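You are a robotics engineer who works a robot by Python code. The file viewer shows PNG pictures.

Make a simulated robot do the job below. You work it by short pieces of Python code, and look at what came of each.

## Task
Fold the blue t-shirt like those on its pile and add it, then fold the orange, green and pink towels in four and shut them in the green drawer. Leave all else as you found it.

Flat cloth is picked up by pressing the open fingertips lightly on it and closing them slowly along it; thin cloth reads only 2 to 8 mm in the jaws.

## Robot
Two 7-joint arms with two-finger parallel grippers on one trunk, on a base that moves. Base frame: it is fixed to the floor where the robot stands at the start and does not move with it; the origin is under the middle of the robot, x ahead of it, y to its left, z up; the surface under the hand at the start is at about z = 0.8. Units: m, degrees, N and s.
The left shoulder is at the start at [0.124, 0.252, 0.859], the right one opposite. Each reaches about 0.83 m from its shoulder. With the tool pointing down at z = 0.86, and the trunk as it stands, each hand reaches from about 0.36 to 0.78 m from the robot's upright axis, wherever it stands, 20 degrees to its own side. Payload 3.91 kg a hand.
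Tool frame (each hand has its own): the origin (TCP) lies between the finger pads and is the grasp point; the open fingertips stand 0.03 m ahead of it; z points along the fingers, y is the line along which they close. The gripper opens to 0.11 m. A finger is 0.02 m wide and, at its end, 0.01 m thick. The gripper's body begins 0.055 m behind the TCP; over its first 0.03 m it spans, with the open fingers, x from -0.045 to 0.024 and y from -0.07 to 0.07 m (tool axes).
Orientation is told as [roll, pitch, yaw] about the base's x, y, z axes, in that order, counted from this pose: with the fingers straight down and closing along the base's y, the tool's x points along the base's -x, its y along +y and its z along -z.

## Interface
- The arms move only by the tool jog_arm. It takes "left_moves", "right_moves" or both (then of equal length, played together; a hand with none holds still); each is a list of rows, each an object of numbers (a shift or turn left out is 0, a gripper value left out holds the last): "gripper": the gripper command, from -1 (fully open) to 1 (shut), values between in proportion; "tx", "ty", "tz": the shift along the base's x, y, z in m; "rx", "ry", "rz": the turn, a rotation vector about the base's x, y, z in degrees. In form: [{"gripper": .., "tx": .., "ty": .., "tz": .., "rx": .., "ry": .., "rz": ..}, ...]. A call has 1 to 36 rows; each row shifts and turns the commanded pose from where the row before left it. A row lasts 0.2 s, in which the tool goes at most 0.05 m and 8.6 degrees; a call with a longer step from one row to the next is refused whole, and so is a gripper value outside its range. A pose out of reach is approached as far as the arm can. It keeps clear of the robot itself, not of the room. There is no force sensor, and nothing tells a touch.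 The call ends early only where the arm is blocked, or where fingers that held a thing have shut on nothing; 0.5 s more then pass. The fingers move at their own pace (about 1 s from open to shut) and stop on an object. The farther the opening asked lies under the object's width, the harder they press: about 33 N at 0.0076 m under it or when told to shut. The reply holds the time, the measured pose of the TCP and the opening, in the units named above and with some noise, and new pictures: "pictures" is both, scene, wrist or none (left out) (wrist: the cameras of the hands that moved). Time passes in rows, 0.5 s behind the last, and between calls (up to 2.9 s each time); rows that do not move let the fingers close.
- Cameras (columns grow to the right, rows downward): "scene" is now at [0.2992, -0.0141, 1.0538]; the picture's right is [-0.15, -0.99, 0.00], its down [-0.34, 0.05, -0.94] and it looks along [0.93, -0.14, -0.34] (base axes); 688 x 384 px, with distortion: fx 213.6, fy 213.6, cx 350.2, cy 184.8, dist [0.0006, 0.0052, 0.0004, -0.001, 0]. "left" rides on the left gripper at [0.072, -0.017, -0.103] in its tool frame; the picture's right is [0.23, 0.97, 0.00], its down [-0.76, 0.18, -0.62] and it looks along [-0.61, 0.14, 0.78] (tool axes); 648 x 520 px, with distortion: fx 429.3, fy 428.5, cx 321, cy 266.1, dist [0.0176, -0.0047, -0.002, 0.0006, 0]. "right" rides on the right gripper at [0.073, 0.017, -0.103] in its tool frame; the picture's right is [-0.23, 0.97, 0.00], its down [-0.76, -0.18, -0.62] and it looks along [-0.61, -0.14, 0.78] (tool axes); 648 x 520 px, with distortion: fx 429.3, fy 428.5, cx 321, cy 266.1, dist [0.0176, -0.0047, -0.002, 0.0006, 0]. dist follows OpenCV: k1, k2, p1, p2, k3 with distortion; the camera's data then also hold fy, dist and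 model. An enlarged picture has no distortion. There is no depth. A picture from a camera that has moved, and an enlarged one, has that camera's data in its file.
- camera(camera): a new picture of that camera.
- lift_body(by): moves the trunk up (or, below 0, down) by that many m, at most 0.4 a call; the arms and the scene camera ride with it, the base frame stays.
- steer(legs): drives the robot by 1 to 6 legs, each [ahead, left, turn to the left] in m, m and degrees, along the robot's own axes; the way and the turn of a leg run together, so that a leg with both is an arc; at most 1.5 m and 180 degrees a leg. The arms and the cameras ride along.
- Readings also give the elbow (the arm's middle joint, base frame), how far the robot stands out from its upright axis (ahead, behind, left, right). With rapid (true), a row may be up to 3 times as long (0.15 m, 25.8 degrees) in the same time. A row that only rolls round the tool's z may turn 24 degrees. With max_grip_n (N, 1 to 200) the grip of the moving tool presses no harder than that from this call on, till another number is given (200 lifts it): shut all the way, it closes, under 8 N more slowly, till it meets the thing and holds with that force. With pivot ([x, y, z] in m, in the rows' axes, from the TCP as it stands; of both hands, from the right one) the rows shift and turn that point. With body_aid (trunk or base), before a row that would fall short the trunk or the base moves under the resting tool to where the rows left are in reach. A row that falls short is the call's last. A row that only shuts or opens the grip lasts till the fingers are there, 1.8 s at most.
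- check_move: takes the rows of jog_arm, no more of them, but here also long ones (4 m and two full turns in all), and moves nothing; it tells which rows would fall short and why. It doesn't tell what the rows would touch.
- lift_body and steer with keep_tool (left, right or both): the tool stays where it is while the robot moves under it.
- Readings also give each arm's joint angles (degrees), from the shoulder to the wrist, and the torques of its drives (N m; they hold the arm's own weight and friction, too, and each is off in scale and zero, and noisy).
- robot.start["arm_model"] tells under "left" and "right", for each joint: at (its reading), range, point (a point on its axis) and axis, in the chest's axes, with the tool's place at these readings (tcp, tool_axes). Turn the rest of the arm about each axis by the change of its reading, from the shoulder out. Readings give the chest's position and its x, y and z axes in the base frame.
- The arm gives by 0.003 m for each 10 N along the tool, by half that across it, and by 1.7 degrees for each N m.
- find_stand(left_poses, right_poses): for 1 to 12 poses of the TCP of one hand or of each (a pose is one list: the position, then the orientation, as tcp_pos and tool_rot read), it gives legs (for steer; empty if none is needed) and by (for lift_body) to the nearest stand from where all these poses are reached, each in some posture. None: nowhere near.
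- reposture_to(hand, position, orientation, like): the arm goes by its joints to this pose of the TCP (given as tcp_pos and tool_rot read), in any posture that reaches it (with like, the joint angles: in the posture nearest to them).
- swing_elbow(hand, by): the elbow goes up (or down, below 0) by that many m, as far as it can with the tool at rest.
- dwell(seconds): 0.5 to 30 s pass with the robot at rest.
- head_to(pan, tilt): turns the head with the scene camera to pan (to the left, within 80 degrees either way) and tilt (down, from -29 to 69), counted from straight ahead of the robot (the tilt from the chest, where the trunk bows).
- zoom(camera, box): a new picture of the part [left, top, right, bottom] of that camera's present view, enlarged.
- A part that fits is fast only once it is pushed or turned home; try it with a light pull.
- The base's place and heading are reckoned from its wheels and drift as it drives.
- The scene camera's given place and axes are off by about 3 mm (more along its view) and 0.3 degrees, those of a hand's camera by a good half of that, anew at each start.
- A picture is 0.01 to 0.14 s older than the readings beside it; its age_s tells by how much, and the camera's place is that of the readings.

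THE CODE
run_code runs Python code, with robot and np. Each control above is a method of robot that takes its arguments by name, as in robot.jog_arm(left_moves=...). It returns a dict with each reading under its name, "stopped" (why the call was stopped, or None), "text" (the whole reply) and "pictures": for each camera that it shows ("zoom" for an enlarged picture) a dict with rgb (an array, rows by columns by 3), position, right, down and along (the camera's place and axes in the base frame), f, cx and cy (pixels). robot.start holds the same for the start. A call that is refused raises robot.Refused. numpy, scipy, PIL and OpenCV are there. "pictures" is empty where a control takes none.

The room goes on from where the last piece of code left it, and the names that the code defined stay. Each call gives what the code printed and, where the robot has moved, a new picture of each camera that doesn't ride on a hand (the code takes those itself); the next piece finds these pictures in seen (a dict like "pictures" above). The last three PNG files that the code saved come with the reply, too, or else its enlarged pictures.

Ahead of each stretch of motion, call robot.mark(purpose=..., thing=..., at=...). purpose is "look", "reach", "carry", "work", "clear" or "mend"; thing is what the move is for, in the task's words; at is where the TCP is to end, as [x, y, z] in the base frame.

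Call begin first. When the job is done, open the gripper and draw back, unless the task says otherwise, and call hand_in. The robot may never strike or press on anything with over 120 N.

Request:
begin()

```text
The code runs in /workdir/runs/start0.
clock: 0.0
left_tcp_pos: [0.4299, -0.0086, 1.0137]
left_tool_rot: [0.1, 0.1, -0.4]
left_grip_width: 0.11
left_joint angles: [168.6, 6.4, -71.1, 79.7, -56.1, 115.1, -93.3]
left_joint torques: [14.74, 2.31, 4.99, -3.06, 0.0, -0.06, 0.05]
left_elbow: [0.391, 0.261, 1.059]
right_tcp_pos: [0.3642, -0.4417, 0.965]
right_tool_rot: [0.3, 0.5, -0.1]
right_grip_width: 0.11
right_joint angles: [64.3, 132.1, 2.3, 107.5, 136.8, -100.7, 14.8]
right_joint torques: [4.39, 7.09, 6.42, -5.34, 0.06, 0.08, 0.07]
right_elbow: [0.0719, -0.4979, 1.0791]
trunk travel left (down, up): [-0.126, 0.389]
robot x, y, heading: [-0.0002, 0.0018, -0.2]
stands out: [0.49, 0.32, 0.34, 0.57]
chest position: [0.1093, 0.0003, 0.8723]
chest axes: [[0.7263, 0.0, -0.6874], [0.0, 1.0, 0.0], [0.6874, 0.0, 0.7263]]
head pan, tilt: [-8.7, 20.1]
at 0 s; pictures: scene
```

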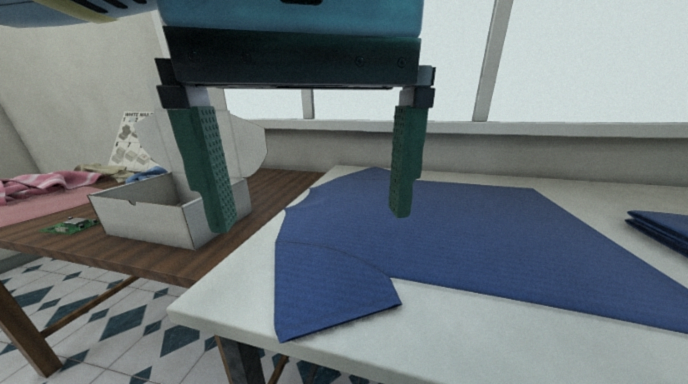

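```python
import json
print({k:(v if k!='pictures' else None) for k,v in robot.start.items()})
from PIL import Image
def save(p,name): Image.fromarray(np.asarray(p['rgb']).astype(np.uint8)).save(name)
for c in ['left','right']:
    r=robot.camera(camera=c)
    p=r['pictures'][c]
    print({k:v for k,v in p.items() if k!='rgb'})
    save(p,c+'.png')
```

```text
{'stopped': None, 'text': 'clock: 0.0\nleft_tcp_pos: [0.4299, -0.0086, 1.0137]\nleft_tool_rot: [0.1, 0.1, -0.4]\nleft_grip_width: 0.11\nleft_joint angles: [168.6, 6.4, -71.1, 79.7, -56.1, 115.1, -93.3]\nleft_joint torques: [14.74, 2.31, 4.99, -3.06, 0.0, -0.06, 0.05]\nleft_elbow: [0.391, 0.261, 1.059]\nright_tcp_pos: [0.3642, -0.4417, 0.965]\nright_tool_rot: [0.3, 0.5, -0.1]\nright_grip_width: 0.11\nright_joint angles: [64.3, 132.1, 2.3, 107.5, 136.8, -100.7, 14.8]\nright_joint torques: [4.39, 7.09, 6.42, -5.34, 0.06, 0.08, 0.07]\nright_elbow: [0.0719, -0.4979, 1.0791]\ntrunk travel left (down, up): [-0.126, 0.389]\nrobot x, y, heading: [-0.0002, 0.0018, -0.2]\nstands out: [0.49, 0.32, 0.34, 0.57]\nchest position: [0.1093, 0.0003, 0.8723]\nchest axes: [[0.7263, 0.0, -0.6874], [0.0, 1.0, 0.0], [0.6874, 0.0, 0.7263]]\nhead pan, tilt: [-8.7, 20.1]', 'clock': 0.0, 'left_tcp_pos': [0.4299, -0.0086, 1.0137], 'left_tool_rot': [0.1, 0.1, -0.4], 'left_grip_width': 0.11, 'left_joint angles': [168.6, 6.4, -71.1, 79.7, -56.1, 115.1, -93.3], 'left_joint torques': [14.74, 2.31, 4.99, -3.06, 0.0, -0.06, 0.05], 'left_elbow': [0.391, 0.261, 1.059], 'right_tcp_pos': [0.3642, -0.4417, 0.965], 'right_tool_rot': [0.3, 0.5, -0.1], 'right_grip_width': 0.11, 'right_joint angles': [64.3, 132.1, 2.3, 107.5, 136.8, -100.7, 14.8], 'right_joint torques': [4.39, 7.09, 6.42, -5.34, 0.06, 0.08, 0.07], 'right_elbow': [0.0719, -0.4979, 1.0791], 'trunk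 travel left (down, up)': [-0.126, 0.389], 'robot x, y, heading': [-0.0002, 0.0018, -0.2], 'stands out': [0.49, 0.32, 0.34, 0.57], 'chest position': [0.1093, 0.0003, 0.8723], 'chest axes': [[0.7263, 0.0, -0.6874], [0.0, 1.0, 0.0], [0.6874, 0.0, 0.7263]], 'head pan, tilt': [-8.7, 20.1], 'pictures': None, 'arm_model': {'left': {'at': [168.57, 6.37, -71.15, 79.66, -56.06, 115.1, -93.3], 'range': [[-66.0, 170.0], [-23.0, 147.0], [-147.0, 147.0], [2.0, 144.0], [-164.0, 164.0], [-115.0, 115.0], [-172.0, 172.0]], 'point': [[0.02, 0.182, 0.0], [0.02, 0.252, 0.0], [0.0397, 0.2631, 0.0973], [0.0766, 0.2607, 0.3292], [0.0589, 0.1801, 0.3904], [0.0055, -0.009, 0.4612], [0.0432, -0.0089, 0.4212]], 'axis': [[0.0, -1.0, 0.0], [-0.9802, 0.0, 0.1981], [-0.1969, -0.111, -0.9741], [0.9347, -0.3212, -0.1523], [0.2558, 0.9053, -0.3392], [0.7266, 0.0514, 0.6851], [-0.6859, -0.0022, 0.7277]], 'slides': [False, False, False, False, False, False, False], 'tcp': [0.1358, -0.0086, 0.323], 'tool_axes': [[-0.7277, 0.0061, -0.6859], [0.003, 1.0, 0.0058], [0.6859, 0.0022, -0.7277]]}, 'right': {'at': [64.31, 132.08, 2.34, 107.46, 136.8, -100.72, 14.8], 'range': [[-66.0, 170.0], [-23.0, 147.0], [-147.0, 147.0], [2.0, 144.0], [-164.0, 164.0], [-115.0, 115.0], [-172.0, 172.0]], 'point': [[0.02, -0.182, 0.0], [0.02, -0.252, 0.0], [-0.0403, -0.3261, 0.029], [-0.1688, -0.4982, 0.1241], [-0.1266, -0.4947, 0.2177], [-0.0079, -0.4428, 0.3816], [0.0296, -0.4425, 0.3413]], 'axis': [[0.0, -1.0, 0.0], [-0.4334, 0.0, -0.9012], [-0.6039, -0.7422, 0.2905], [-0.686, 0.6696, 0.2847], [0.5683, 0.2488, 0.7843], [0.1891, -0.9672, 0.1698], [0.6811, 0.0046, -0.7322]], 'slides': [False, False, False, False, False, False, False], 'tcp': [0.1215, -0.4419, 0.2424], 'tool_axes': [[-0.7322, 0.0014, -0.6811], [-0.0021, 1.0, 0.0044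], [0.6811, 0.0046, -0.7322]]}}}
{'position': array([ 0.3572, -0.0246,  1.1162]), 'right': array([-0.2228,  0.9748,  0.0019]), 'down': array([0.7635, 0.1734, 0.6222]), 'along': array([ 0.6063,  0.14  , -0.7829]), 'f': 429.3, 'cx': 321.0, 'cy': 266.1, 'fy': 428.5, 'dist': array([ 0.0176, -0.0047, -0.002 ,  0.0006,  0.    ]), 'model': 'radial', 'age_s': 0.12}
{'position': array([ 0.2922, -0.4257,  1.0692]), 'right': array([0.227 , 0.9739, 0.002 ]), 'down': array([ 0.7669, -0.18  ,  0.616 ]), 'along': array([ 0.6003, -0.1383, -0.7878]), 'f': 429.3, 'cx': 321.0, 'cy': 266.1, 'fy': 428.5, 'dist': array([ 0.0176, -0.0047, -0.002 ,  0.0006,  0.    ]), 'model': 'radial', 'age_s': 0.122}
at 0 s; pictures: left.png, right.png
```

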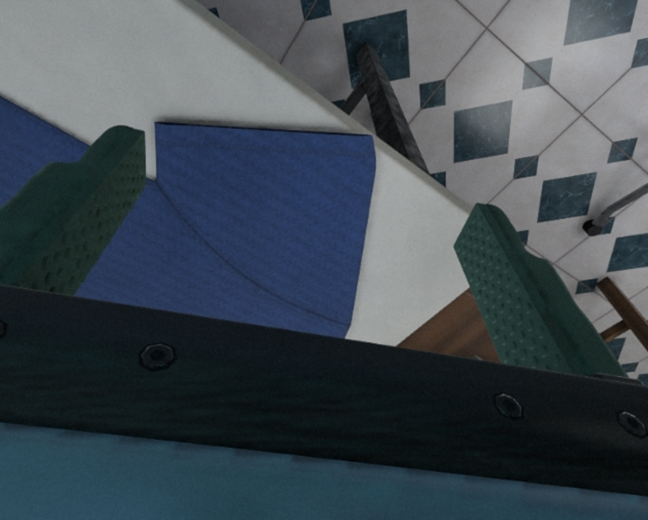

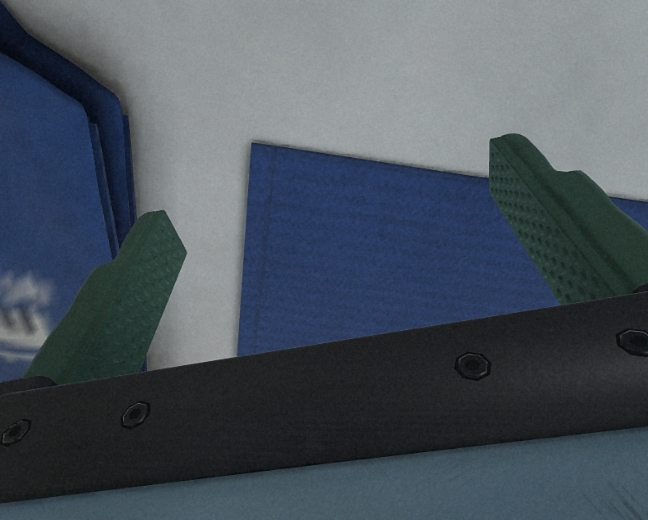

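```python
robot.mark(purpose="look", thing="blue t-shirt and its pile", at=[0.4299,-0.0086,1.0137])
r=robot.head_to(pan=-48, tilt=30)
print(r['text'])
P1=r['pictures']['scene']; print({k:v for k,v in P1.items() if k!='rgb'})
```

```text
clock: 1.1
left_tcp_pos: [0.4299, -0.0086, 1.0137]
left_tool_rot: [0.1, 0.1, -0.4]
left_grip_width: 0.11
left_joint angles: [168.6, 6.4, -71.1, 79.7, -56.1, 115.1, -93.3]
left_joint torques: [14.73, 2.41, 5.07, -3.02, -0.01, -0.04, 0.06]
left_elbow: [0.391, 0.261, 1.059]
right_tcp_pos: [0.3642, -0.4417, 0.965]
right_tool_rot: [0.3, 0.5, -0.1]
right_grip_width: 0.11
right_joint angles: [64.3, 132.1, 2.3, 107.5, 136.8, -100.7, 14.8]
right_joint torques: [4.98, 7.09, 6.7, -5.1, 0.06, 0.04, 0.07]
right_elbow: [0.0719, -0.4979, 1.0791]
trunk travel left (down, up): [-0.126, 0.389]
robot x, y, heading: [-0.0002, 0.0018, -0.2]
stands out: [0.49, 0.32, 0.34, 0.57]
chest position: [0.1093, 0.0003, 0.8723]
chest axes: [[0.7263, 0.0, -0.6874], [0.0, 1.0, 0.0], [0.6874, 0.0, 0.7263]]
head pan, tilt: [-13.8, 21.3]
cut short: leg 1
{'position': array([ 0.2973, -0.0222,  1.0517]), 'right': array([-0.2389, -0.971 ,  0.    ]), 'down': array([-0.353 ,  0.0868, -0.9316]), 'along': array([ 0.9046, -0.2225, -0.3635]), 'f': 213.6, 'cx': 350.2, 'cy': 184.8, 'fy': 213.6, 'dist': array([ 0.0006,  0.0052,  0.0004, -0.001 ,  0.    ]), 'model': 'radial', 'age_s': 0.1}
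at 1 s; pictures: scene
```

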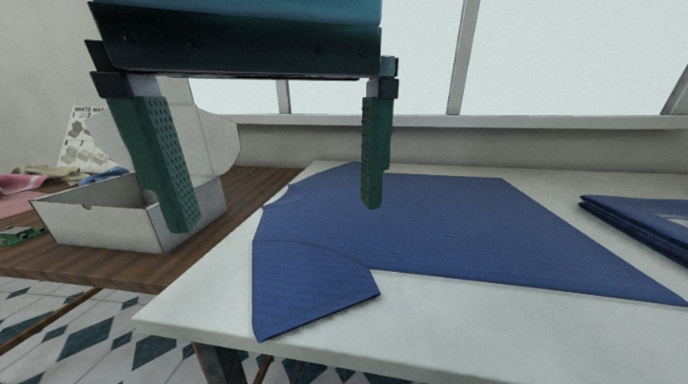

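```python
def short(r):
    for k in ['clock','left_tcp_pos','left_tool_rot','left_grip_width','right_tcp_pos','right_tool_rot','right_grip_width','robot x, y, heading','chest position','head pan, tilt','trunk travel left (down, up)','stands out','stopped']:
        if k in r: print(k, r[k], end=' | ')
    print()
    t=r['text'].split('\n')
    i=[j for j,l in enumerate(t) if l.startswith('head pan')]
    if i: print(t[i[0]+1:])
rows=[dict(tx=-0.005,ty=0.04) for _ in range(7)]
print(robot.check_move(left_moves=rows)['text'])
```

```text
left hand would fall short: row 1, 2, 3, 4, 5, 6, 7 (row 1: the arm would meet the robot's body; short by 0.034 m and 0.0 degrees; another posture of the arm reaches the last pose; with body_aid the robot looks for a place from which the rows are in reach)
at 1 s; pictures: scene
```

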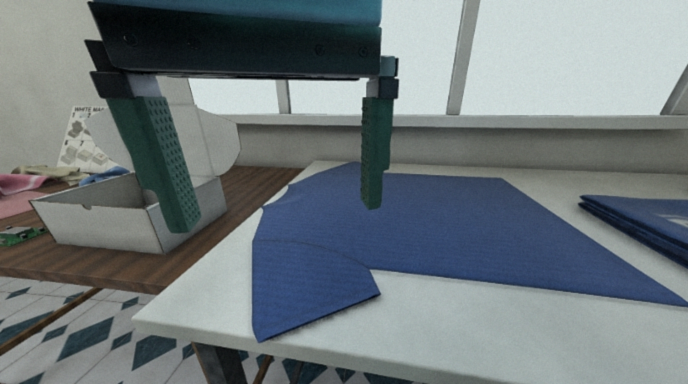

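```python
for rows in ([dict(tx=0.03)]+[dict(ty=0.04)]*7, [dict(tx=0.02,ty=0.02)]*2+[dict(ty=0.04)]*6,[dict(tx=0.02,tz=-0.02)]*2+[dict(ty=0.04)]*7, [dict(tx=0.04)]*2+[dict(ty=0.04)]*7):
    print(robot.check_move(left_moves=rows)['text'])
print(robot.find_stand(left_poses=[[0.45,0.3,1.0,0,0,0]])['text'])
```

```text
left hand would fall short: row 4, 5, 6, 7, 8 (row 4: joint 1, 6 at its end (1 is at the shoulder); short by 0.03 m and 0.0 degrees; another posture of the arm reaches the last pose; with body_aid the robot looks for a place from which the rows are in reach)
left hand would fall short: row 4, 5, 6, 7, 8 (row 4: joint 1, 6 at its end (1 is at the shoulder); short by 0.03 m and 0.0 degrees; another posture of the arm reaches the last pose; with body_aid the robot looks for a place from which the rows are in reach)
left hand would fall short: row 8, 9 (row 8: joint 1, 6 at its end (1 is at the shoulder); short by 0.008 m and 0.0 degrees; another posture of the arm reaches the last pose; with body_aid the robot looks for a place from which the rows are in reach)
left hand would fall short: row 5, 6, 7, 8, 9 (row 5: joint 1, 6 at its end (1 is at the shoulder); short by 0.04 m and 0.0 degrees; another posture of the arm reaches the last pose; with body_aid the robot looks for a place from which the rows are in reach)
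legs: []
by: 0.0
at 1 s; pictures: scene
```

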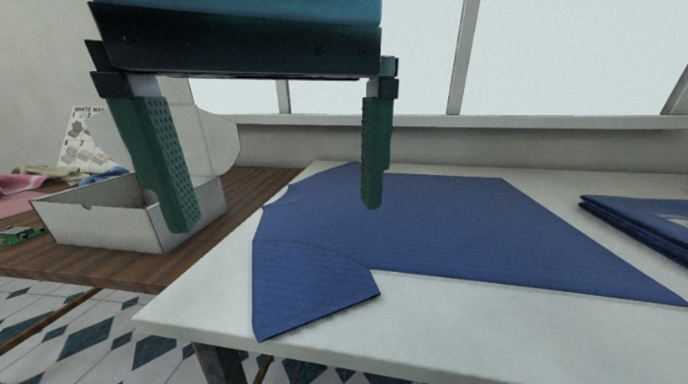

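```python
robot.mark(purpose="look", thing="blue t-shirt and its pile", at=[0.43,-0.01,1.3])
r=robot.lift_body(by=0.33)
print(r['text'])
```

```text
clock: 5.7
left_tcp_pos: [0.4313, -0.0082, 1.342]
left_tool_rot: [0.1, 0.2, -0.3]
left_grip_width: 0.11
left_joint angles: [143.7, 3.3, -78.5, 64.6, -62.3, 114.7, -109.2]
left_joint torques: [17.19, 1.86, 4.99, -2.65, 0.06, 0.04, 0.07]
left_elbow: [0.3177, 0.2411, 1.3911]
right_tcp_pos: [0.3649, -0.4412, 1.2931]
right_tool_rot: [0.2, 0.6, -0.2]
right_grip_width: 0.11
right_joint angles: [19.1, 127.6, 19.2, 97.0, 130.6, -100.7, 17.7]
right_joint torques: [10.27, 7.3, 7.46, -5.0, 0.15, -0.07, 0.0]
right_elbow: [0.0748, -0.5101, 1.4102]
trunk travel left (down, up): [-0.456, 0.059]
robot x, y, heading: [-0.0001, 0.0018, -0.2]
stands out: [0.48, 0.28, 0.32, 0.58]
chest position: [0.0256, -0.0, 1.2061]
chest axes: [[0.9419, 0.0, -0.3359], [0.0, 1.0, 0.0], [0.3359, 0.0, 0.9419]]
head pan, tilt: [-13.8, 21.3]
at 6 s; pictures: scene
```

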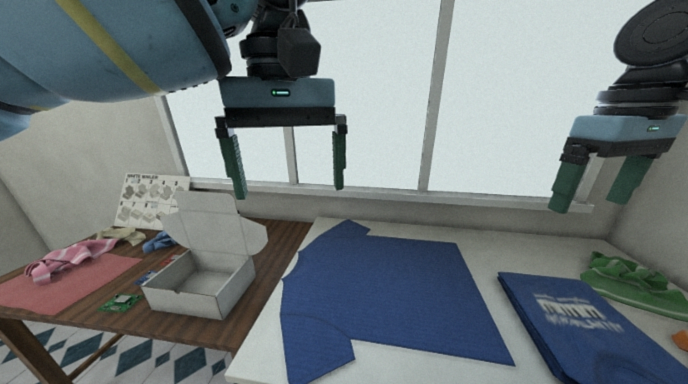

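```python
P2=seen['scene']; print({k:v for k,v in P2.items() if k!='rgb'})
r=robot.head_to(pan=-40, tilt=42); short(r)
P3=r['pictures']['scene']; print({k:v for k,v in P3.items() if k!='rgb'})
for c in ['left','right']:
    p=robot.camera(camera=c)['pictures'][c]; globals()['H1'+c]=p
    save(p,c+'.png')
```

```text
{'position': array([ 0.1695, -0.0222,  1.4173]), 'right': array([-0.2389, -0.971 ,  0.    ]), 'down': array([-0.3532,  0.0869, -0.9315]), 'along': array([ 0.9045, -0.2225, -0.3637]), 'f': 213.6, 'cx': 350.2, 'cy': 184.8, 'fy': 213.6, 'dist': array([ 0.0006,  0.0052,  0.0004, -0.001 ,  0.    ]), 'model': 'radial', 'age_s': 0.099}
clock 7.0 | left_tcp_pos [0.4304, -0.0084, 1.3433] | left_tool_rot [0.0, 0.1, -0.3] | left_grip_width 0.11 | right_tcp_pos [0.3643, -0.442, 1.2948] | right_tool_rot [0.2, 0.5, -0.2] | right_grip_width 0.11 | robot x, y, heading [-0.0002, 0.0018, -0.2] | chest position [0.0254, -0.0, 1.2062] | head pan, tilt [-39.9, 42.0] | trunk travel left (down, up) [-0.456, 0.059] | stands out [0.48, 0.28, 0.32, 0.58] | stopped None | 
[]
{'position': array([ 0.1432, -0.0537,  1.3852]), 'right': array([-0.6418, -0.7669,  0.    ]), 'down': array([-0.5127,  0.429 , -0.7437]), 'along': array([ 0.5703, -0.4773, -0.6685]), 'f': 213.6, 'cx': 350.2, 'cy': 184.8, 'fy': 213.6, 'dist': array([ 0.0006,  0.0052,  0.0004, -0.001 ,  0.    ]), 'model': 'radial', 'age_s': 0.128}
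at 7 s; pictures: scene, left.png, right.png
```

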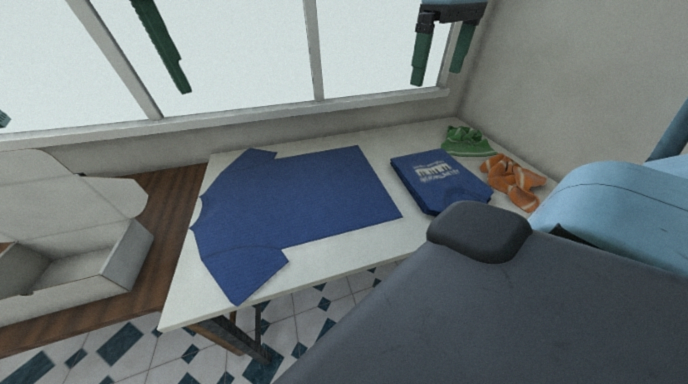

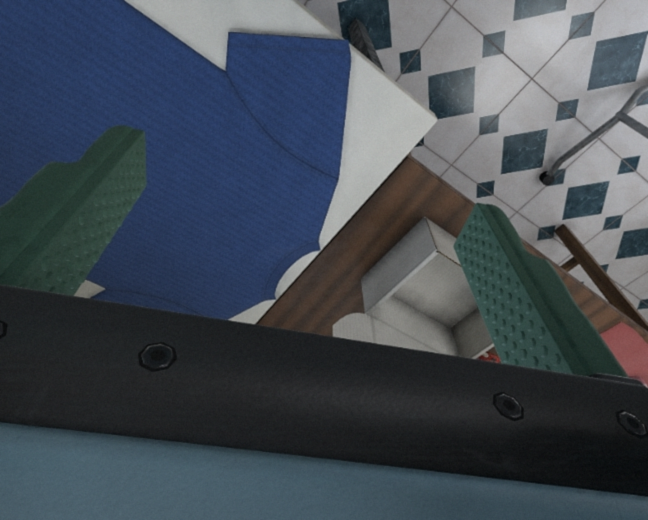

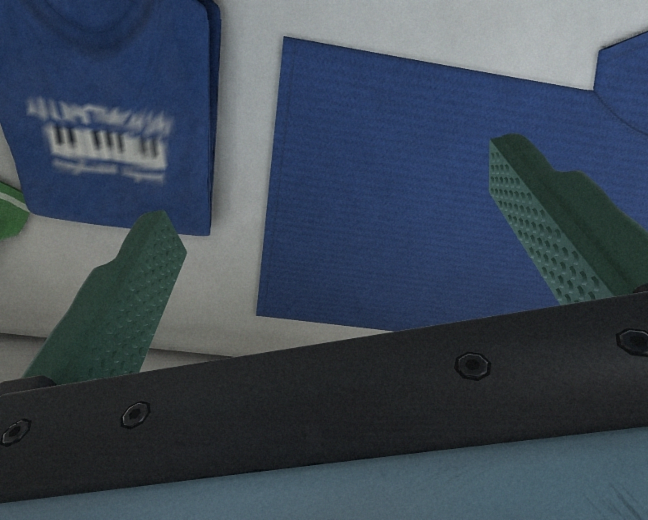

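```python
r=robot.zoom(camera='scene', box=[375,110,555,230]); Z1=r['pictures']['zoom']; print(Z1['rgb'].shape, {k:v for k,v in Z1.items() if k!='rgb'})
r=robot.zoom(camera='scene', box=[150,120,420,340]); Z2=r['pictures']['zoom']
r=robot.zoom(camera='right', box=[0,0,300,260]); Z3=r['pictures']['zoom']
```

```text
(382, 688, 3) {'position': array([ 0.1432, -0.0537,  1.3852]), 'right': array([-0.6418, -0.7669,  0.    ]), 'down': array([-0.5127,  0.429 , -0.7437]), 'along': array([ 0.5703, -0.4773, -0.6685]), 'f': 679.8, 'cx': -20.9, 'cy': 238.1, 'age_s': 0.128}
at 7 s; pictures: 020_zoom.png, 021_zoom.png, 022_zoom.png
```

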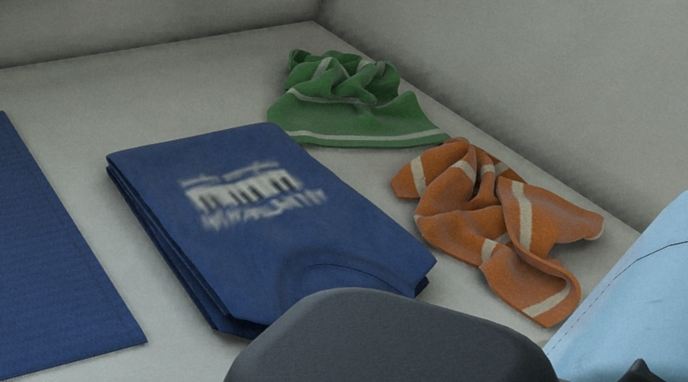

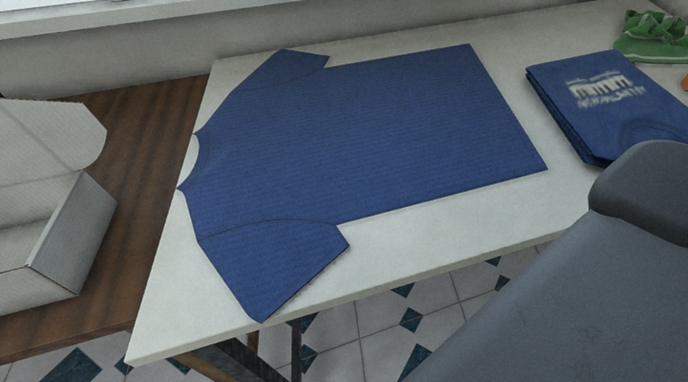

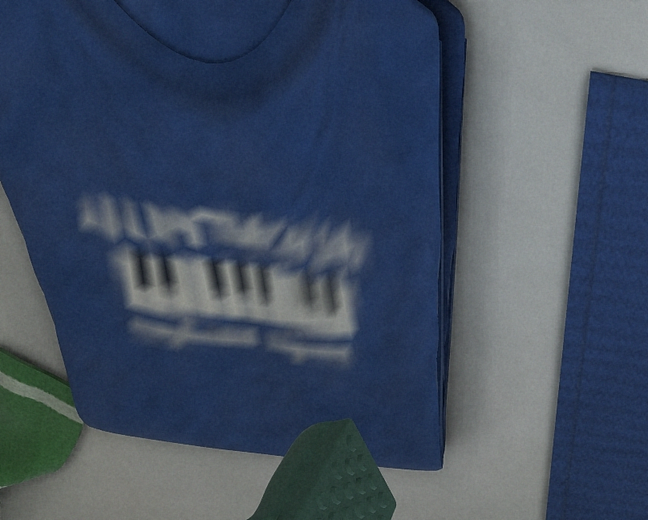

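```python
robot.mark(purpose="look", thing="pink towel and green drawer", at=[0.43,-0.01,1.343])
r=robot.head_to(pan=55, tilt=30); short(r)
P4=r['pictures']['scene']; print({k:v for k,v in P4.items() if k!='rgb'})
```

```text
clock 9.2 | left_tcp_pos [0.4302, -0.0084, 1.3437] | left_tool_rot [0.0, 0.0, -0.3] | left_grip_width 0.11 | right_tcp_pos [0.3642, -0.4421, 1.2952] | right_tool_rot [0.2, 0.5, -0.2] | right_grip_width 0.11 | robot x, y, heading [-0.0002, 0.0018, -0.2] | chest position [0.0254, -0.0, 1.2062] | head pan, tilt [54.9, 29.9] | trunk travel left (down, up) [-0.456, 0.059] | stands out [0.48, 0.28, 0.32, 0.58] | stopped None | 
[]
{'position': array([0.1311, 0.074 , 1.4035]), 'right': array([ 0.8179, -0.5754,  0.    ]), 'down': array([-0.2872, -0.4082, -0.8665]), 'along': array([ 0.4986,  0.7087, -0.4991]), 'f': 213.6, 'cx': 350.2, 'cy': 184.8, 'fy': 213.6, 'dist': array([ 0.0006,  0.0052,  0.0004, -0.001 ,  0.    ]), 'model': 'radial', 'age_s': 0.131}
at 9 s; pictures: scene
```

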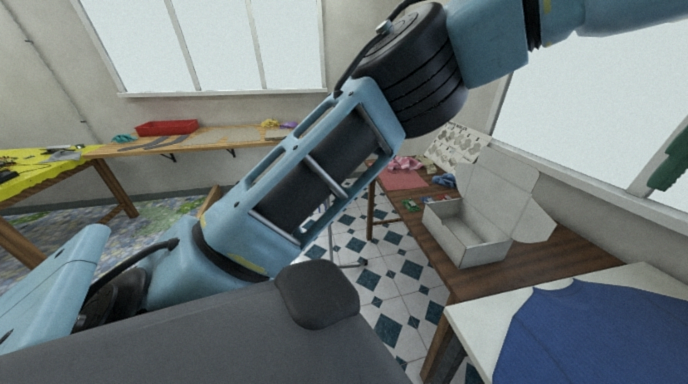

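```python
r=robot.zoom(camera='scene', box=[360,130,480,220]); Z4=r['pictures']['zoom']
r=robot.zoom(camera='scene', box=[0,90,330,260]); Z5=r['pictures']['zoom']
r=robot.head_to(pan=-80, tilt=20); short(r)
P5=r['pictures']['scene']; print({k:v for k,v in P5.items() if k!='rgb'})
```

```text
clock 11.7 | left_tcp_pos [0.4302, -0.0084, 1.3438] | left_tool_rot [0.0, 0.0, -0.3] | left_grip_width 0.11 | right_tcp_pos [0.3642, -0.442, 1.2953] | right_tool_rot [0.2, 0.5, -0.2] | right_grip_width 0.11 | robot x, y, heading [-0.0002, 0.0018, -0.2] | chest position [0.0254, -0.0, 1.2062] | head pan, tilt [-80.0, 20.0] | trunk travel left (down, up) [-0.456, 0.059] | stands out [0.48, 0.28, 0.32, 0.58] | stopped None | 
[]
{'position': array([ 0.0952, -0.0917,  1.4194]), 'right': array([-0.9848, -0.1736,  0.    ]), 'down': array([-0.0595,  0.3373, -0.9395]), 'along': array([ 0.1631, -0.9253, -0.3425]), 'f': 213.6, 'cx': 350.2, 'cy': 184.8, 'fy': 213.6, 'dist': array([ 0.0006,  0.0052,  0.0004, -0.001 ,  0.    ]), 'model': 'radial', 'age_s': 0.126}
at 12 s; pictures: scene, 025_zoom.png, 026_zoom.png
```

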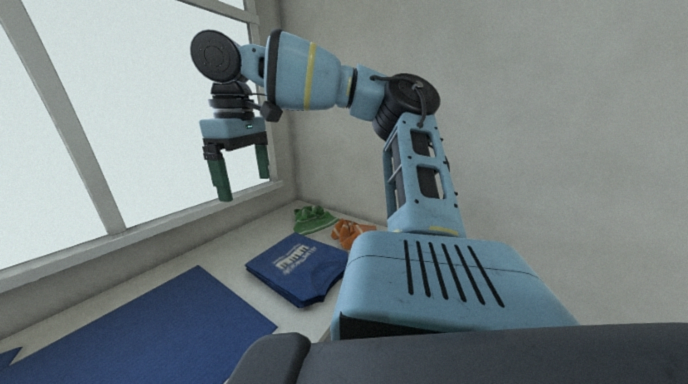

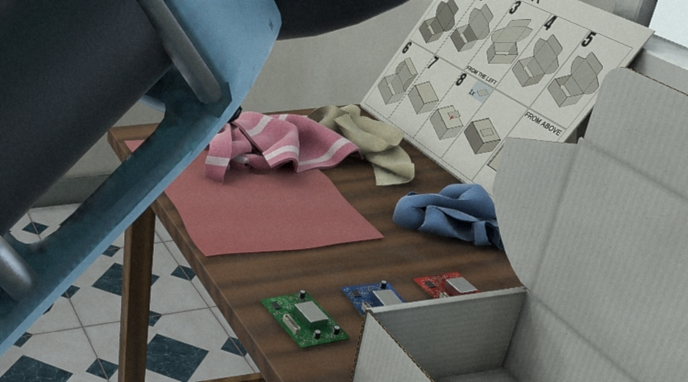

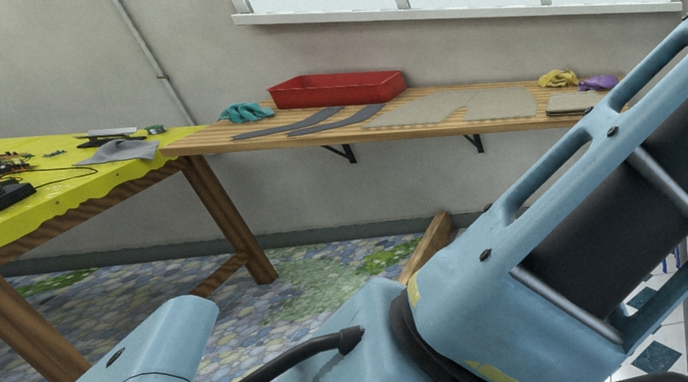

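```python
import cv2
def Kof(p):
    return np.array([[p['f'],0,p['cx']],[0,p.get('fy',p['f']),p['cy']],[0,0,1.]]), np.array(p.get('dist',np.zeros(5)),float)
def ray(p,u,v):
    K,d=Kof(p)
    x=cv2.undistortPoints(np.array([[[u,v]]],float),K,d)[0,0]
    D=x[0]*np.array(p['right'])+x[1]*np.array(p['down'])+np.array(p['along'])
    return np.array(p['position'],float),D/np.linalg.norm(D)
def onz(p,u,v,z):
    o,D=ray(p,u,v); return o+D*(z-o[2])/D[2]
def tri(*obs):
    A=np.zeros((3,3));b=np.zeros(3);R=[]
    for p,u,v in obs:
        o,D=ray(p,u,v);M=np.eye(3)-np.outer(D,D);A+=M;b+=M@o;R.append((o,M))
    X=np.linalg.solve(A,b)
    return X.round(4),[round(float(np.linalg.norm(M@(X-o))),4) for o,M in R]
def proj(p,X):
    X=np.asarray(X,float);d=X-np.array(p['position'])
    x=d@np.array(p['right']);y=d@np.array(p['down']);z=d@np.array(p['along'])
    z=np.where(z<1e-3,np.nan,z)
    x=x/z;y=y/z;K,k=Kof(p);r2=x*x+y*y
    ra=1+k[0]*r2+k[1]*r2**2+k[4]*r2**3
    xd=x*ra+2*k[2]*x*y+k[3]*(r2+2*x*x);yd=y*ra+k[2]*(r2+2*y*y)+2*k[3]*x*y
    u=K[0,0]*xd+K[0,2];v=K[1,1]*yd+K[1,2]
    u=np.where(r2>4.5,np.nan,u)
    return np.stack([u,v],-1)
print(tri((P3,402,217),(H1right,284,37),(P2,514,365),(P5,277,326)))
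print(tri((P3,358,145),(H1right,257,316),(P2,456,243),(P5,199,265),(P1,502,178)))
print(tri((P3,237,306),(H1left,349,40),(P1,259,342)))
print(tri((P3,289,261),(H1left,229,32),(P1,381,294),(P2,355,359)))
print(tri((P3,158,329),(H1left,437,119),(P1,132,319)))
print(tri((P3,390,159),(H1right,209,235),(P2,498,272),(P1,582,195)))
```

```text
(array([ 0.3877, -0.4923,  0.8157]), [0.0023, 0.0043, 0.0069, 0.0052])
(array([ 0.8317, -0.6808,  0.8145]), [0.0025, 0.0044, 0.0076, 0.0073, 0.0028])
(array([0.4681, 0.0368, 0.8128]), [0.0015, 0.0026, 0.0012])
(array([ 0.4965, -0.1163,  0.8104]), [0.0026, 0.0022, 0.0024, 0.0039])
(array([0.5439, 0.1946, 0.8008]), [0.002, 0.003, 0.0011])
(array([ 0.624 , -0.683 ,  0.8414]), [0.0016, 0.0058, 0.0054, 0.0023])
at 12 s; pictures: none, as the robot has not moved
```

```python
from PIL import ImageDraw
def frame(o,deg):
    a=np.radians(deg); return dict(o=np.array(o,float),deg=deg,ex=np.array([np.cos(a),np.sin(a)]),ey=np.array([-np.sin(a),np.cos(a)]))
F0=frame([0,0],0)
def toB(F,a,b): return F['o']+a*F['ex']+b*F['ey']
def toF(F,X): d=np.array(X[:2])-F['o']; return np.array([d@F['ex'],d@F['ey']])
def ortho(p,F,ar,br,z,s=800,name=None,grid=0.1,pts=(),gain=1.0):
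    # up = +a, left = +b
    H=int((ar[1]-ar[0])*s);W=int((br[1]-br[0])*s)
    A=ar[1]-np.arange(H)[:,None]/s+np.zeros((1,W));B=br[1]-np.arange(W)[None,:]/s+np.zeros((H,1))
    X=np.stack([F['o'][0]+A*F['ex'][0]+B*F['ey'][0],F['o'][1]+A*F['ex'][1]+B*F['ey'][1],np.full_like(A,z)],-1)
    ps=p if isinstance(p,list) else [p]
    out=np.zeros((H,W,3),np.uint8)
    for q in ps:
        uv=np.nan_to_num(proj(q,X),nan=-99).astype(np.float32)
        im=cv2.remap(np.asarray(q['rgb']).astype(np.uint8),uv[...,0],uv[...,1],cv2.INTER_CUBIC)
        h,w=q['rgb'].shape[:2]
        m=(uv[...,0]>=1)&(uv[...,0]<w-2)&(uv[...,1]>=1)&(uv[...,1]<h-2)
        out[m]=im[m]
    raw=out.copy()
    out=np.clip(out.astype(float)*gain,0,255).astype(np.uint8)
    I=Image.fromarray(out);D=ImageDraw.Draw(I,'RGBA')
    if grid:
        for a in np.arange(np.ceil(ar[0]/grid),np.floor(ar[1]/grid)+1)*grid:
            y=(ar[1]-a)*s;D.line([(0,y),(W,y)],fill=(255,255,0,70));D.text((2,y+1),'%.2f'%a,fill=(255,255,0,255))
        for b in np.arange(np.ceil(br[0]/grid),np.floor(br[1]/grid)+1)*grid:
            x=(br[1]-b)*s;D.line([(x,0),(x,H)],fill=(255,255,0,70));D.text((x+2,2),'%.2f'%b,fill=(255,255,0,255))
    for a,b in pts:
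        x=(br[1]-b)*s;y=(ar[1]-a)*s;D.ellipse([x-3,y-3,x+3,y+3],outline=(255,0,0,255))
    if name: I.save(name)
    return raw
ortho([P3,Z1,Z2],F0,(-0.1,1.3),(-1.3,0.3),0.81,s=600,name='o1.png',gain=1.4)
ortho([H1right],F0,(0.1,1.2),(-1.1,0.3),0.81,s=600,name='o2.png',gain=1.4)
ortho([H1left],F0,(0.1,1.2),(-1.1,0.3),0.81,s=600,name='o3.png',gain=1.4)
```

```text
at 12 s; pictures: o1.png, o2.png, o3.png
```

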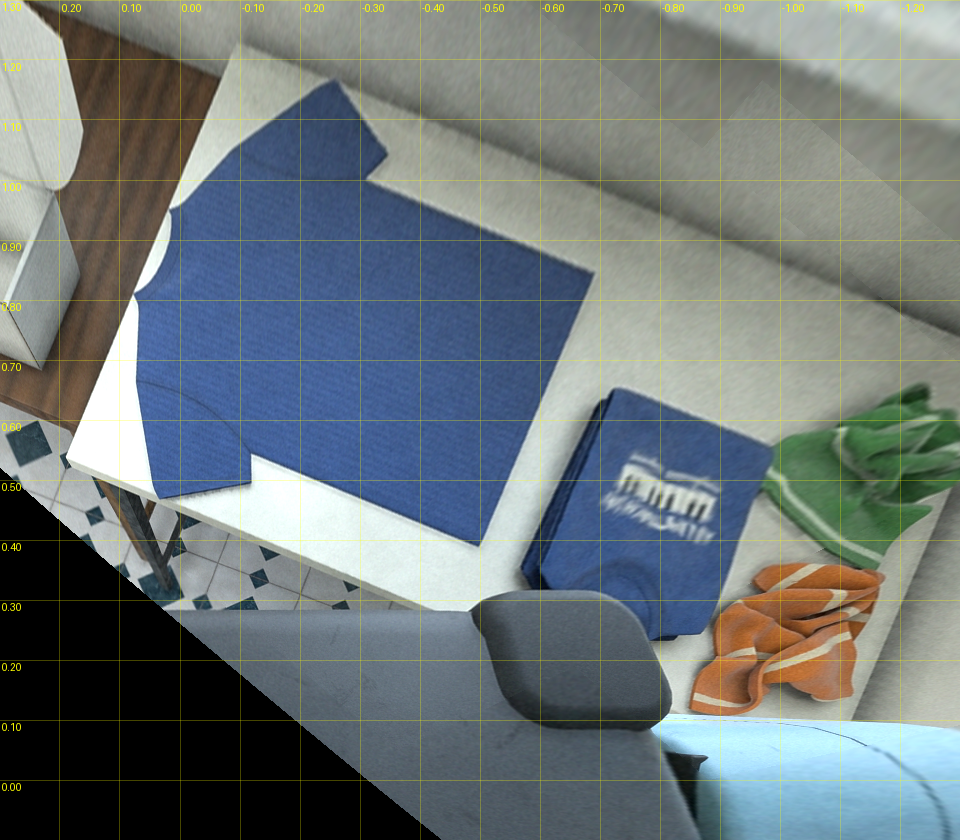

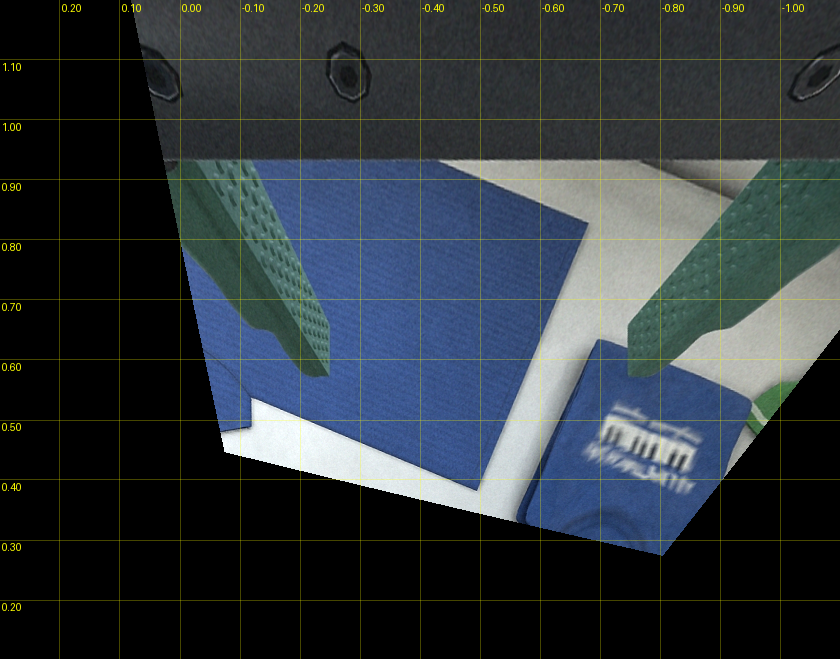

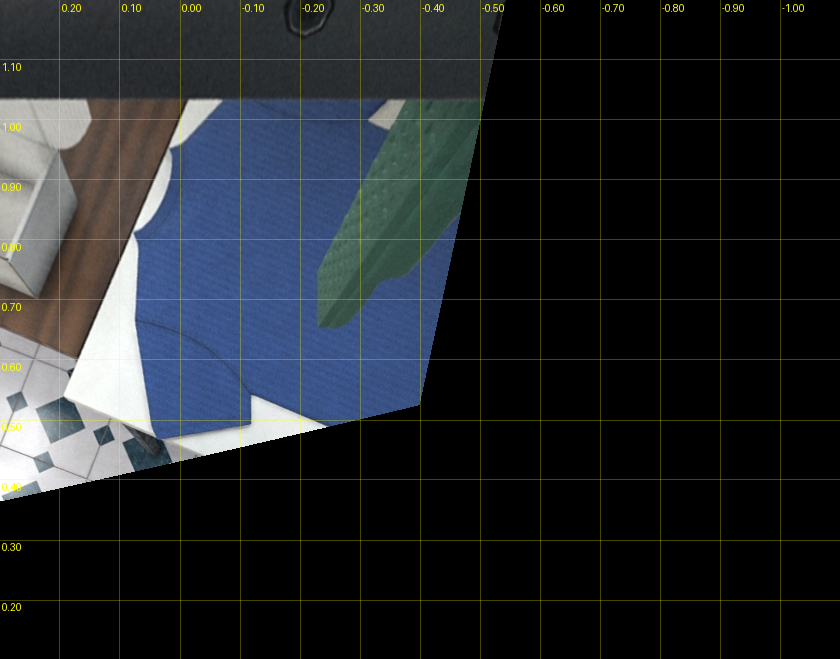

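```python
T=frame([0.541,0.191],-22.5)
ortho([P3,Z1,Z2],T,(-0.1,0.85),(-1.5,0.1),0.81,s=700,name='o1.png',gain=1.3)
ortho([P5],T,(-0.1,0.85),(-1.5,-0.5),0.84,s=700,name='o2.png',gain=1.4)
ortho([H1right,Z3],T,(-0.1,0.85),(-1.5,-0.5),0.84,s=700,name='o3.png',gain=1.4)
```

```text
at 12 s; pictures: o1.png, o2.png, o3.png
```

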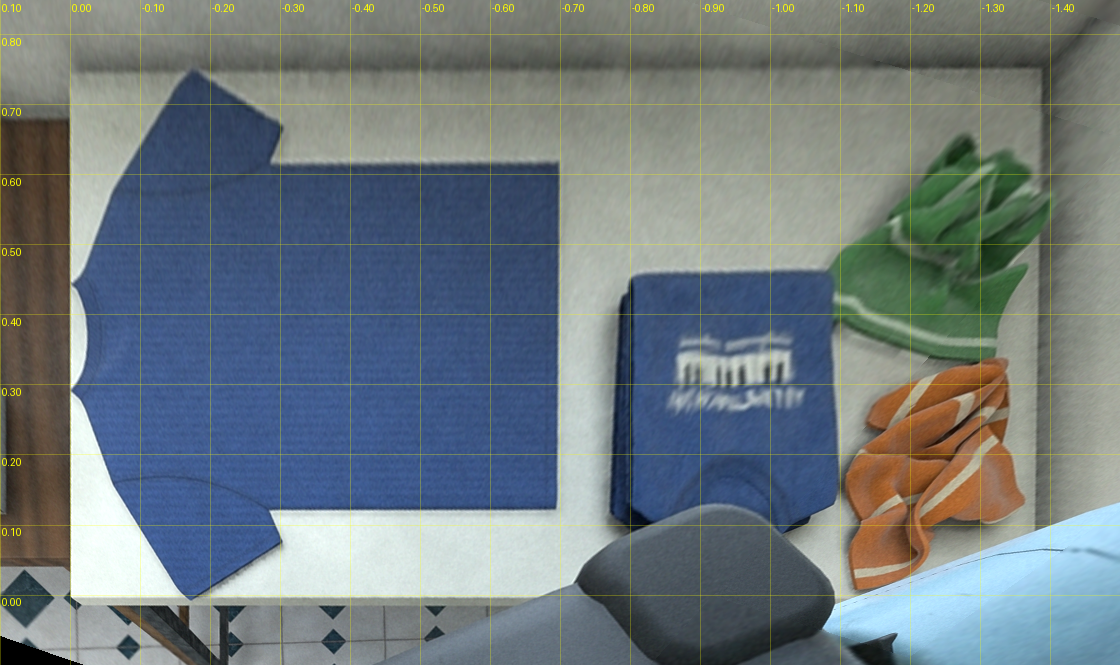

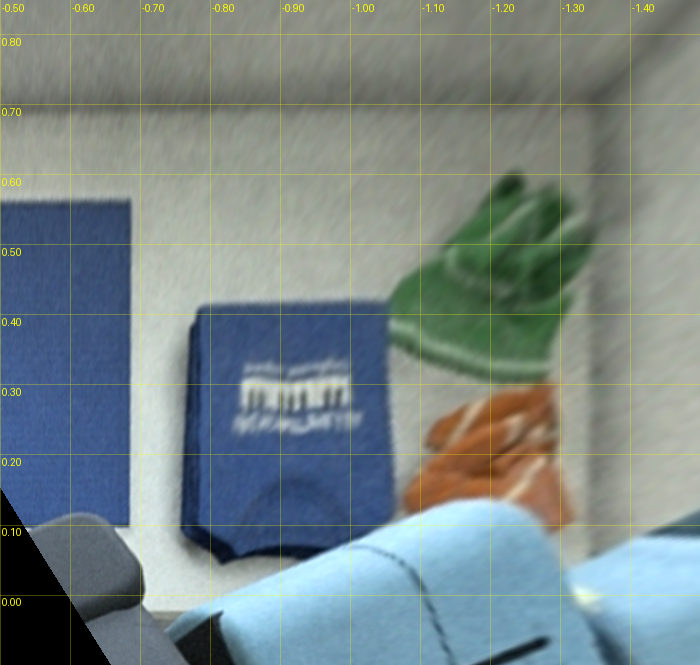

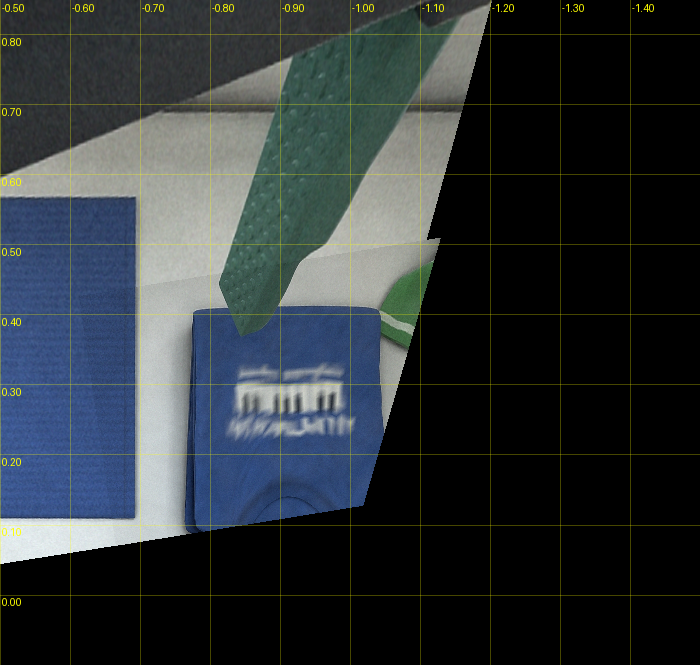

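```python
from scipy.spatial.transform import Rotation as Rot
from scipy.optimize import least_squares
AM=robot.start['arm_model']
R0=np.diag([-1.,1,-1])
def rpy2R(rpy): return Rot.from_euler('xyz',rpy,degrees=True).as_matrix()@R0
def R2rpy(R): return Rot.from_matrix(R@R0.T).as_euler('xyz',degrees=True)
def fkc(h,q):
    m=AM[h];R=np.eye(3);t=np.zeros(3);pts=[];axs=[]
    for i in range(7):
        ax=np.array(m['axis'][i]);ax=ax/np.linalg.norm(ax);p=np.array(m['point'][i])
        pts.append(R@p+t);axs.append(R@ax)
        Ri=Rot.from_rotvec(ax*np.radians(q[i]-m['at'][i])).as_matrix()
        t=R@(p-Ri@p)+t;R=R@Ri
    return R@np.array(m['tcp'])+t, R@np.array(m['tool_axes']).T, np.array(pts), np.array(axs)
def chest(r): return np.array(r['chest position']),np.array(r['chest axes']).T
S=robot.dwell(seconds=0.5) if False else r
def fk(h,q,C):
    p,R,pts,axs=fkc(h,q);return C[1]@p+C[0],C[1]@R,pts@C[1].T+C[0]
for h in ['left','right']:
    p,R,pts=fk(h,S[h+'_joint angles'],chest(S));print(p,R2rpy(R),S[h+'_tcp_pos'],S[h+'_elbow']);print(pts.round(3))
    print(fkc(h,[0]*7)[0].round(3),fkc(h,[0]*7)[1].round(2),fkc(h,[0]*7)[2].round(3),fkc(h,[0]*7)[3].round(2))
```

```text
[ 0.4298063  -0.00861873  1.34410821] [ 0.01504947 -0.00314476 -0.40517429] [0.4302, -0.0084, 1.3438] [0.3169, 0.241, 1.3919]
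[[ 0.044  0.182  1.199]
 [ 0.044  0.252  1.199]
 [ 0.127  0.258  1.256]
 [ 0.317  0.241  1.393]
 [ 0.369  0.171  1.447]
 [ 0.43  -0.009  1.534]
 [ 0.43  -0.009  1.479]]
[ 0.02   0.252 -0.83 ] [[-1. -0.  0.]
 [-0.  1.  0.]
 [-0.  0. -1.]] [[ 0.02   0.182  0.   ]
 [ 0.02   0.252  0.   ]
 [ 0.02   0.252 -0.1  ]
 [ 0.05   0.252 -0.333]
 [ 0.02   0.252 -0.431]
 [ 0.02   0.252 -0.64 ]
 [ 0.02   0.252 -0.695]] [[ 0. -1.  0.]
 [ 1.  0.  0.]
 [-0. -0.  1.]
 [ 0. -1. -0.]
 [ 0. -0.  1.]
 [ 0. -1. -0.]
 [-0. -0.  1.]]
[ 0.363988   -0.44236503  1.29534213] [ 0.17897035  0.46303654 -0.28265855] [0.3642, -0.442, 1.2953] [0.0741, -0.51, 1.4101]
[[ 0.044 -0.182  1.199]
 [ 0.044 -0.252  1.199]
 [ 0.045 -0.331  1.26 ]
 [ 0.074 -0.51   1.41 ]
 [ 0.169 -0.504  1.447]
 [ 0.366 -0.443  1.485]
 [ 0.365 -0.443  1.43 ]]
[ 0.02  -0.252 -0.83 ] [[-1.  0.  0.]
 [-0.  1. -0.]
 [-0.  0. -1.]] [[ 0.02  -0.182  0.   ]
 [ 0.02  -0.252  0.   ]
 [ 0.02  -0.252 -0.1  ]
 [ 0.05  -0.252 -0.333]
 [ 0.02  -0.252 -0.431]
 [ 0.02  -0.252 -0.64 ]
 [ 0.02  -0.252 -0.695]] [[ 0. -1.  0.]
 [-1.  0. -0.]
 [ 0.  0. -1.]
 [ 0. -1. -0.]
 [ 0. -0. -1.]
 [ 0. -1.  0.]
 [ 0. -0. -1.]]
at 12 s; pictures: none, as the robot has not moved
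```

```python
def Rax(ax,a):
    x,y,z=ax;c=np.cos(a);s=np.sin(a);C=1-c
    return np.array([[c+x*x*C,x*y*C-z*s,x*z*C+y*s],[y*x*C+z*s,c+y*y*C,y*z*C-x*s],[z*x*C-y*s,z*y*C+x*s,c+z*z*C]])
ZM={}
for h in ['left','right']:
    p,R,pts,axs=fkc(h,[0]*7);ZM[h]=(p.round(3),R.round(0),pts.round(3),axs.round(0))
LIM=np.array(AM['left']['range'])
def fkc(h,q):
    p0,Rt,P,A=ZM[h];R=np.eye(3);t=np.zeros(3);pts=np.zeros((7,3));axs=np.zeros((7,3))
    for i in range(7):
        pts[i]=R@P[i]+t;axs[i]=R@A[i]
        Ri=Rax(A[i],np.radians(q[i]));t=R@(P[i]-Ri@P[i])+t;R=R@Ri
    return R@p0+t,R@Rt,pts,axs
def ik(h,pos,R,C,q0,it=80,null=0.0):
    pc=C[1].T@(np.array(pos)-C[0]);Rc=C[1].T@R;q=np.array(q0,float)
    mid=LIM.mean(1);hw=(LIM[:,1]-LIM[:,0])/2
    for k in range(it):
        p,Rr,pts,axs=fkc(h,q)
        e=np.r_[pc-p,0.3*Rot.from_matrix(Rc@Rr.T).as_rotvec()]
        J=np.vstack([np.cross(axs,p-pts).T,0.3*axs.T])
        if np.linalg.norm(e)<3e-4 and (null==0 or k>it*0.6):break
        Ji=J.T@np.linalg.inv(J@J.T+1e-4*np.eye(6))
        dq=Ji@e
        if null and k<it*0.6:
            g=-((q-mid)/hw)**7; dq=dq+null*(np.eye(7)-Ji@J)@g
        m=np.abs(dq).max()
        if m>0.3:dq*=0.3/m
        q=np.clip(q+np.degrees(dq),LIM[:,0],LIM[:,1])
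    return q,float(np.linalg.norm(e))
def margin(q): return float(np.minimum(q-LIM[:,0],LIM[:,1]-q).min())
def chest_at(z,x=0,y=0,hd=0):
    pit=np.interp(z,[0.746,0.872,1.206,1.265],[50,43.4,19.6,13]);cx=np.interp(z,[0.746,0.872,1.206,1.265],[0.13,0.109,0.0254,0.0])
    Rz=Rax([0,0,1],np.radians(hd))
    return np.array([x,y,0])+Rz@np.array([cx,0,z]),Rz@Rax([0,1,0],np.radians(pit))
rng=np.random.default_rng(0)
def ikall(h,pos,R,C,n=25):
    out=[]
    for i in range(n):
        q,e=ik(h,pos,R,C,rng.uniform(LIM[:,0],LIM[:,1]),it=100,null=0.5)
        if e<1e-3 and not any(np.abs(q-o).max()<20 for o in out): out.append(q)
    return sorted(out,key=lambda q:-margin(q))
np.set_printoptions(precision=3,suppress=True,linewidth=160)
for cz in [1.1,1.2]:
  C=chest_at(cz)
  for x in [0.25,0.32,0.45,0.6,0.66]:
    for q in ikall('left',[x,0.25,0.835],rpy2R([0,0,-90]),C,10)[:2]:
        print(cz,x,q.round(0),round(margin(q)),fk('left',q,C)[2][3])
```

```text
1.1 0.32 [105.  66. -92. 143.  76. -86. -12.] 1 [0.229 0.543 1.054]
1.1 0.45 [106.  55. -89. 117. -99.  86. 152.] 20 [0.282 0.507 1.051]
1.1 0.45 [-40. 133.  49. 117.  94. -62. -27.] 14 [0.302 0.48  1.168]
1.1 0.6 [112.  37. -93.  78.  87. -83. -49.] 32 [0.352 0.429 1.064]
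1.1 0.66 [113.  26. -94.  56. -90.  83. 119.] 32 [0.38  0.373 1.064]
1.1 0.66 [111.  26. -91.  56.  88. -84. -61.] 31 [0.379 0.374 1.059]
1.2 0.25 [  29.   56.  -44.  142. -134.   99.  155.] 2 [0.1   0.518 0.998]
1.2 0.25 [ 62.  65. -81. 142.  51. -85. -13.] 2 [0.161 0.542 1.072]
1.2 0.32 [  49.   56.  -56.  131. -126.   94.  153.] 13 [0.16  0.514 1.02 ]
1.2 0.32 [ 80.  61. -91. 131.  60. -79. -17.] 13 [0.208 0.528 1.098]
1.2 0.45 [ 86.  49. -87. 105.  70. -79. -33.] 36 [0.264 0.486 1.095]
1.2 0.45 [  79.   49.  -79.  105. -113.   83.  145.] 27 [0.255 0.484 1.074]
1.2 0.6 [ 94.  30. -92.  62. -98.  75. 124.] 40 [0.338 0.39  1.108]
1.2 0.6 [ 87.  29. -78.  62.  72. -81. -58.] 34 [0.329 0.388 1.08 ]
1.2 0.66 [ 92.  12. -77.  26.  74. -78. -76.] 24 [0.363 0.293 1.096]
1.2 0.66 [ 94.  12. -87.  26. -97.  76. 104.] 24 [0.365 0.294 1.103]
at 12 s; pictures: none, as the robot has not moved
```

```python
ST={}
def upd(r):
    global S
    if 'left_tcp_pos' in r: S=r
    return r
def pose():
    x,y,h=S['robot x, y, heading'];return np.array([x,y]),h
def leg_to(xy,hd,frm=None):
    p,h=frm if frm is not None else pose()
    d=np.array(xy)-p;a=np.radians(h);dl=np.array([d[0]*np.cos(a)+d[1]*np.sin(a),-d[0]*np.sin(a)+d[1]*np.cos(a)])
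    dh=(hd-h+180)%360-180;t=np.radians(dh)
    if abs(t)>1e-4:
        V=np.array([[np.sin(t),-(1-np.cos(t))],[1-np.cos(t),np.sin(t)]])/t;dl=np.linalg.solve(V,dl)
    return [round(float(dl[0]),4),round(float(dl[1]),4),round(float(dh),2)]
def stat(F=None):
    F=F or T
    p,h=pose()
    print('t',S['clock'],'base',toF(F,p),round(h-F['deg'],1),'chest z',S['chest position'][2],'out',S['stands out'],'stopped',S['stopped'])
    for hh in ['left','right']:
        P=S[hh+'_tcp_pos'];R=Rax([0,0,1],-np.radians(F['deg']))@rpy2R(S[hh+'_tool_rot'])
        print(' ',hh,np.r_[toF(F,P),P[2]].round(4).tolist(),R2rpy(R).round(1),'w',S[hh+'_grip_width'],'q',np.round(S[hh+'_joint angles']).astype(int).tolist(),'elb z',S[hh+'_elbow'][2])
    t=S['text'].split('\n');i=[j for j,l in enumerate(t) if l.startswith('head pan')]
    if i and t[i[0]+1:]: print('  ',t[i[0]+1:])
robot.mark(purpose="reach", thing="blue t-shirt", at=[*toB(T,0.02,-0.18),0.84])
leg=leg_to(toB(T,-0.52,-0.43),T['deg']);print(leg)
upd(robot.steer(legs=[leg]));stat()
r=upd(robot.head_to(pan=0,tilt=48));P6=r['pictures']['scene']
```

```text
[-0.1006, -0.0295, -22.3]
t 13.7 base [-0.521 -0.435] 1.0 chest z 1.2062 out [0.48, 0.28, 0.32, 0.58] stopped None
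  left [-0.0899, -0.4342, 1.3443] [0.  0.  0.6] w 0.11 q [144, 3, -78, 65, -62, 115, -109] elb z 1.392
  right [-0.1487, -0.8691, 1.2954] [0.2 0.4 0.7] w 0.11 q [19, 128, 19, 97, 131, -101, 18] elb z 1.41
at 16 s; pictures: scene
```

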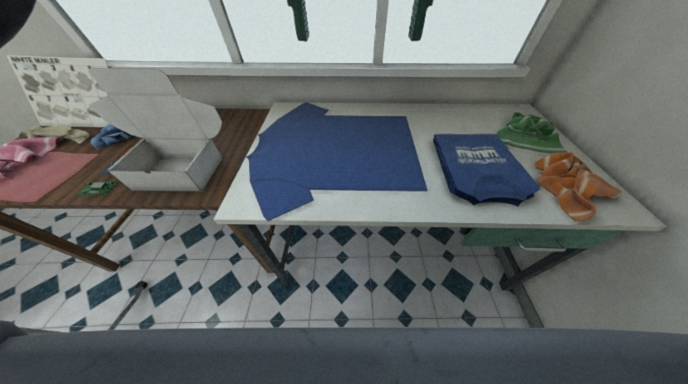

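```python
def zoom(box,cam='scene'): return robot.zoom(camera=cam,box=[float(x) for x in box])['pictures']['zoom']
def hires(F,ar,br,z,cam='scene',n=2):
    p=robot.camera(camera=cam)['pictures'][cam];ps=[p]
    h,w=p['rgb'].shape[:2]
    c=np.array([[*toB(F,a,b),z] for a in np.linspace(*ar,5) for b in np.linspace(*br,5)]);uv=proj(p,c)
    u0,v0=np.maximum(np.nanmin(uv,0),0);u1,v1=np.minimum(np.nanmax(uv,0),[w,h])
    nu=max(1,int(np.ceil((u1-u0)/(w/4))));nv=max(1,int(np.ceil((v1-v0)/(h/4))))
    if cam!='scene': nu=max(1,nu//2);nv=max(1,nv//2)
    for i in range(nu):
        for j in range(nv):
            b=[max(0,u0+(u1-u0)*i/nu-4),max(0,v0+(v1-v0)*j/nv-4),min(w,u0+(u1-u0)*(i+1)/nu+4),min(h,v0+(v1-v0)*(j+1)/nv+4)]
            ps.append(zoom(b,cam))
    return ps
Zd=zoom([440,190,680,320]);save(Zd,'a.png')
Zp=zoom([420,105,640,225]);save(Zp,'b.png')
PS6=hires(T,(-0.05,0.8),(-1.4,0.05),0.81)
_=ortho(PS6,T,(-0.1,0.85),(-1.5,0.1),0.81,s=700,name='o1.png',gain=1.3)
```

```text
at 16 s; pictures: a.png, b.png, o1.png
```

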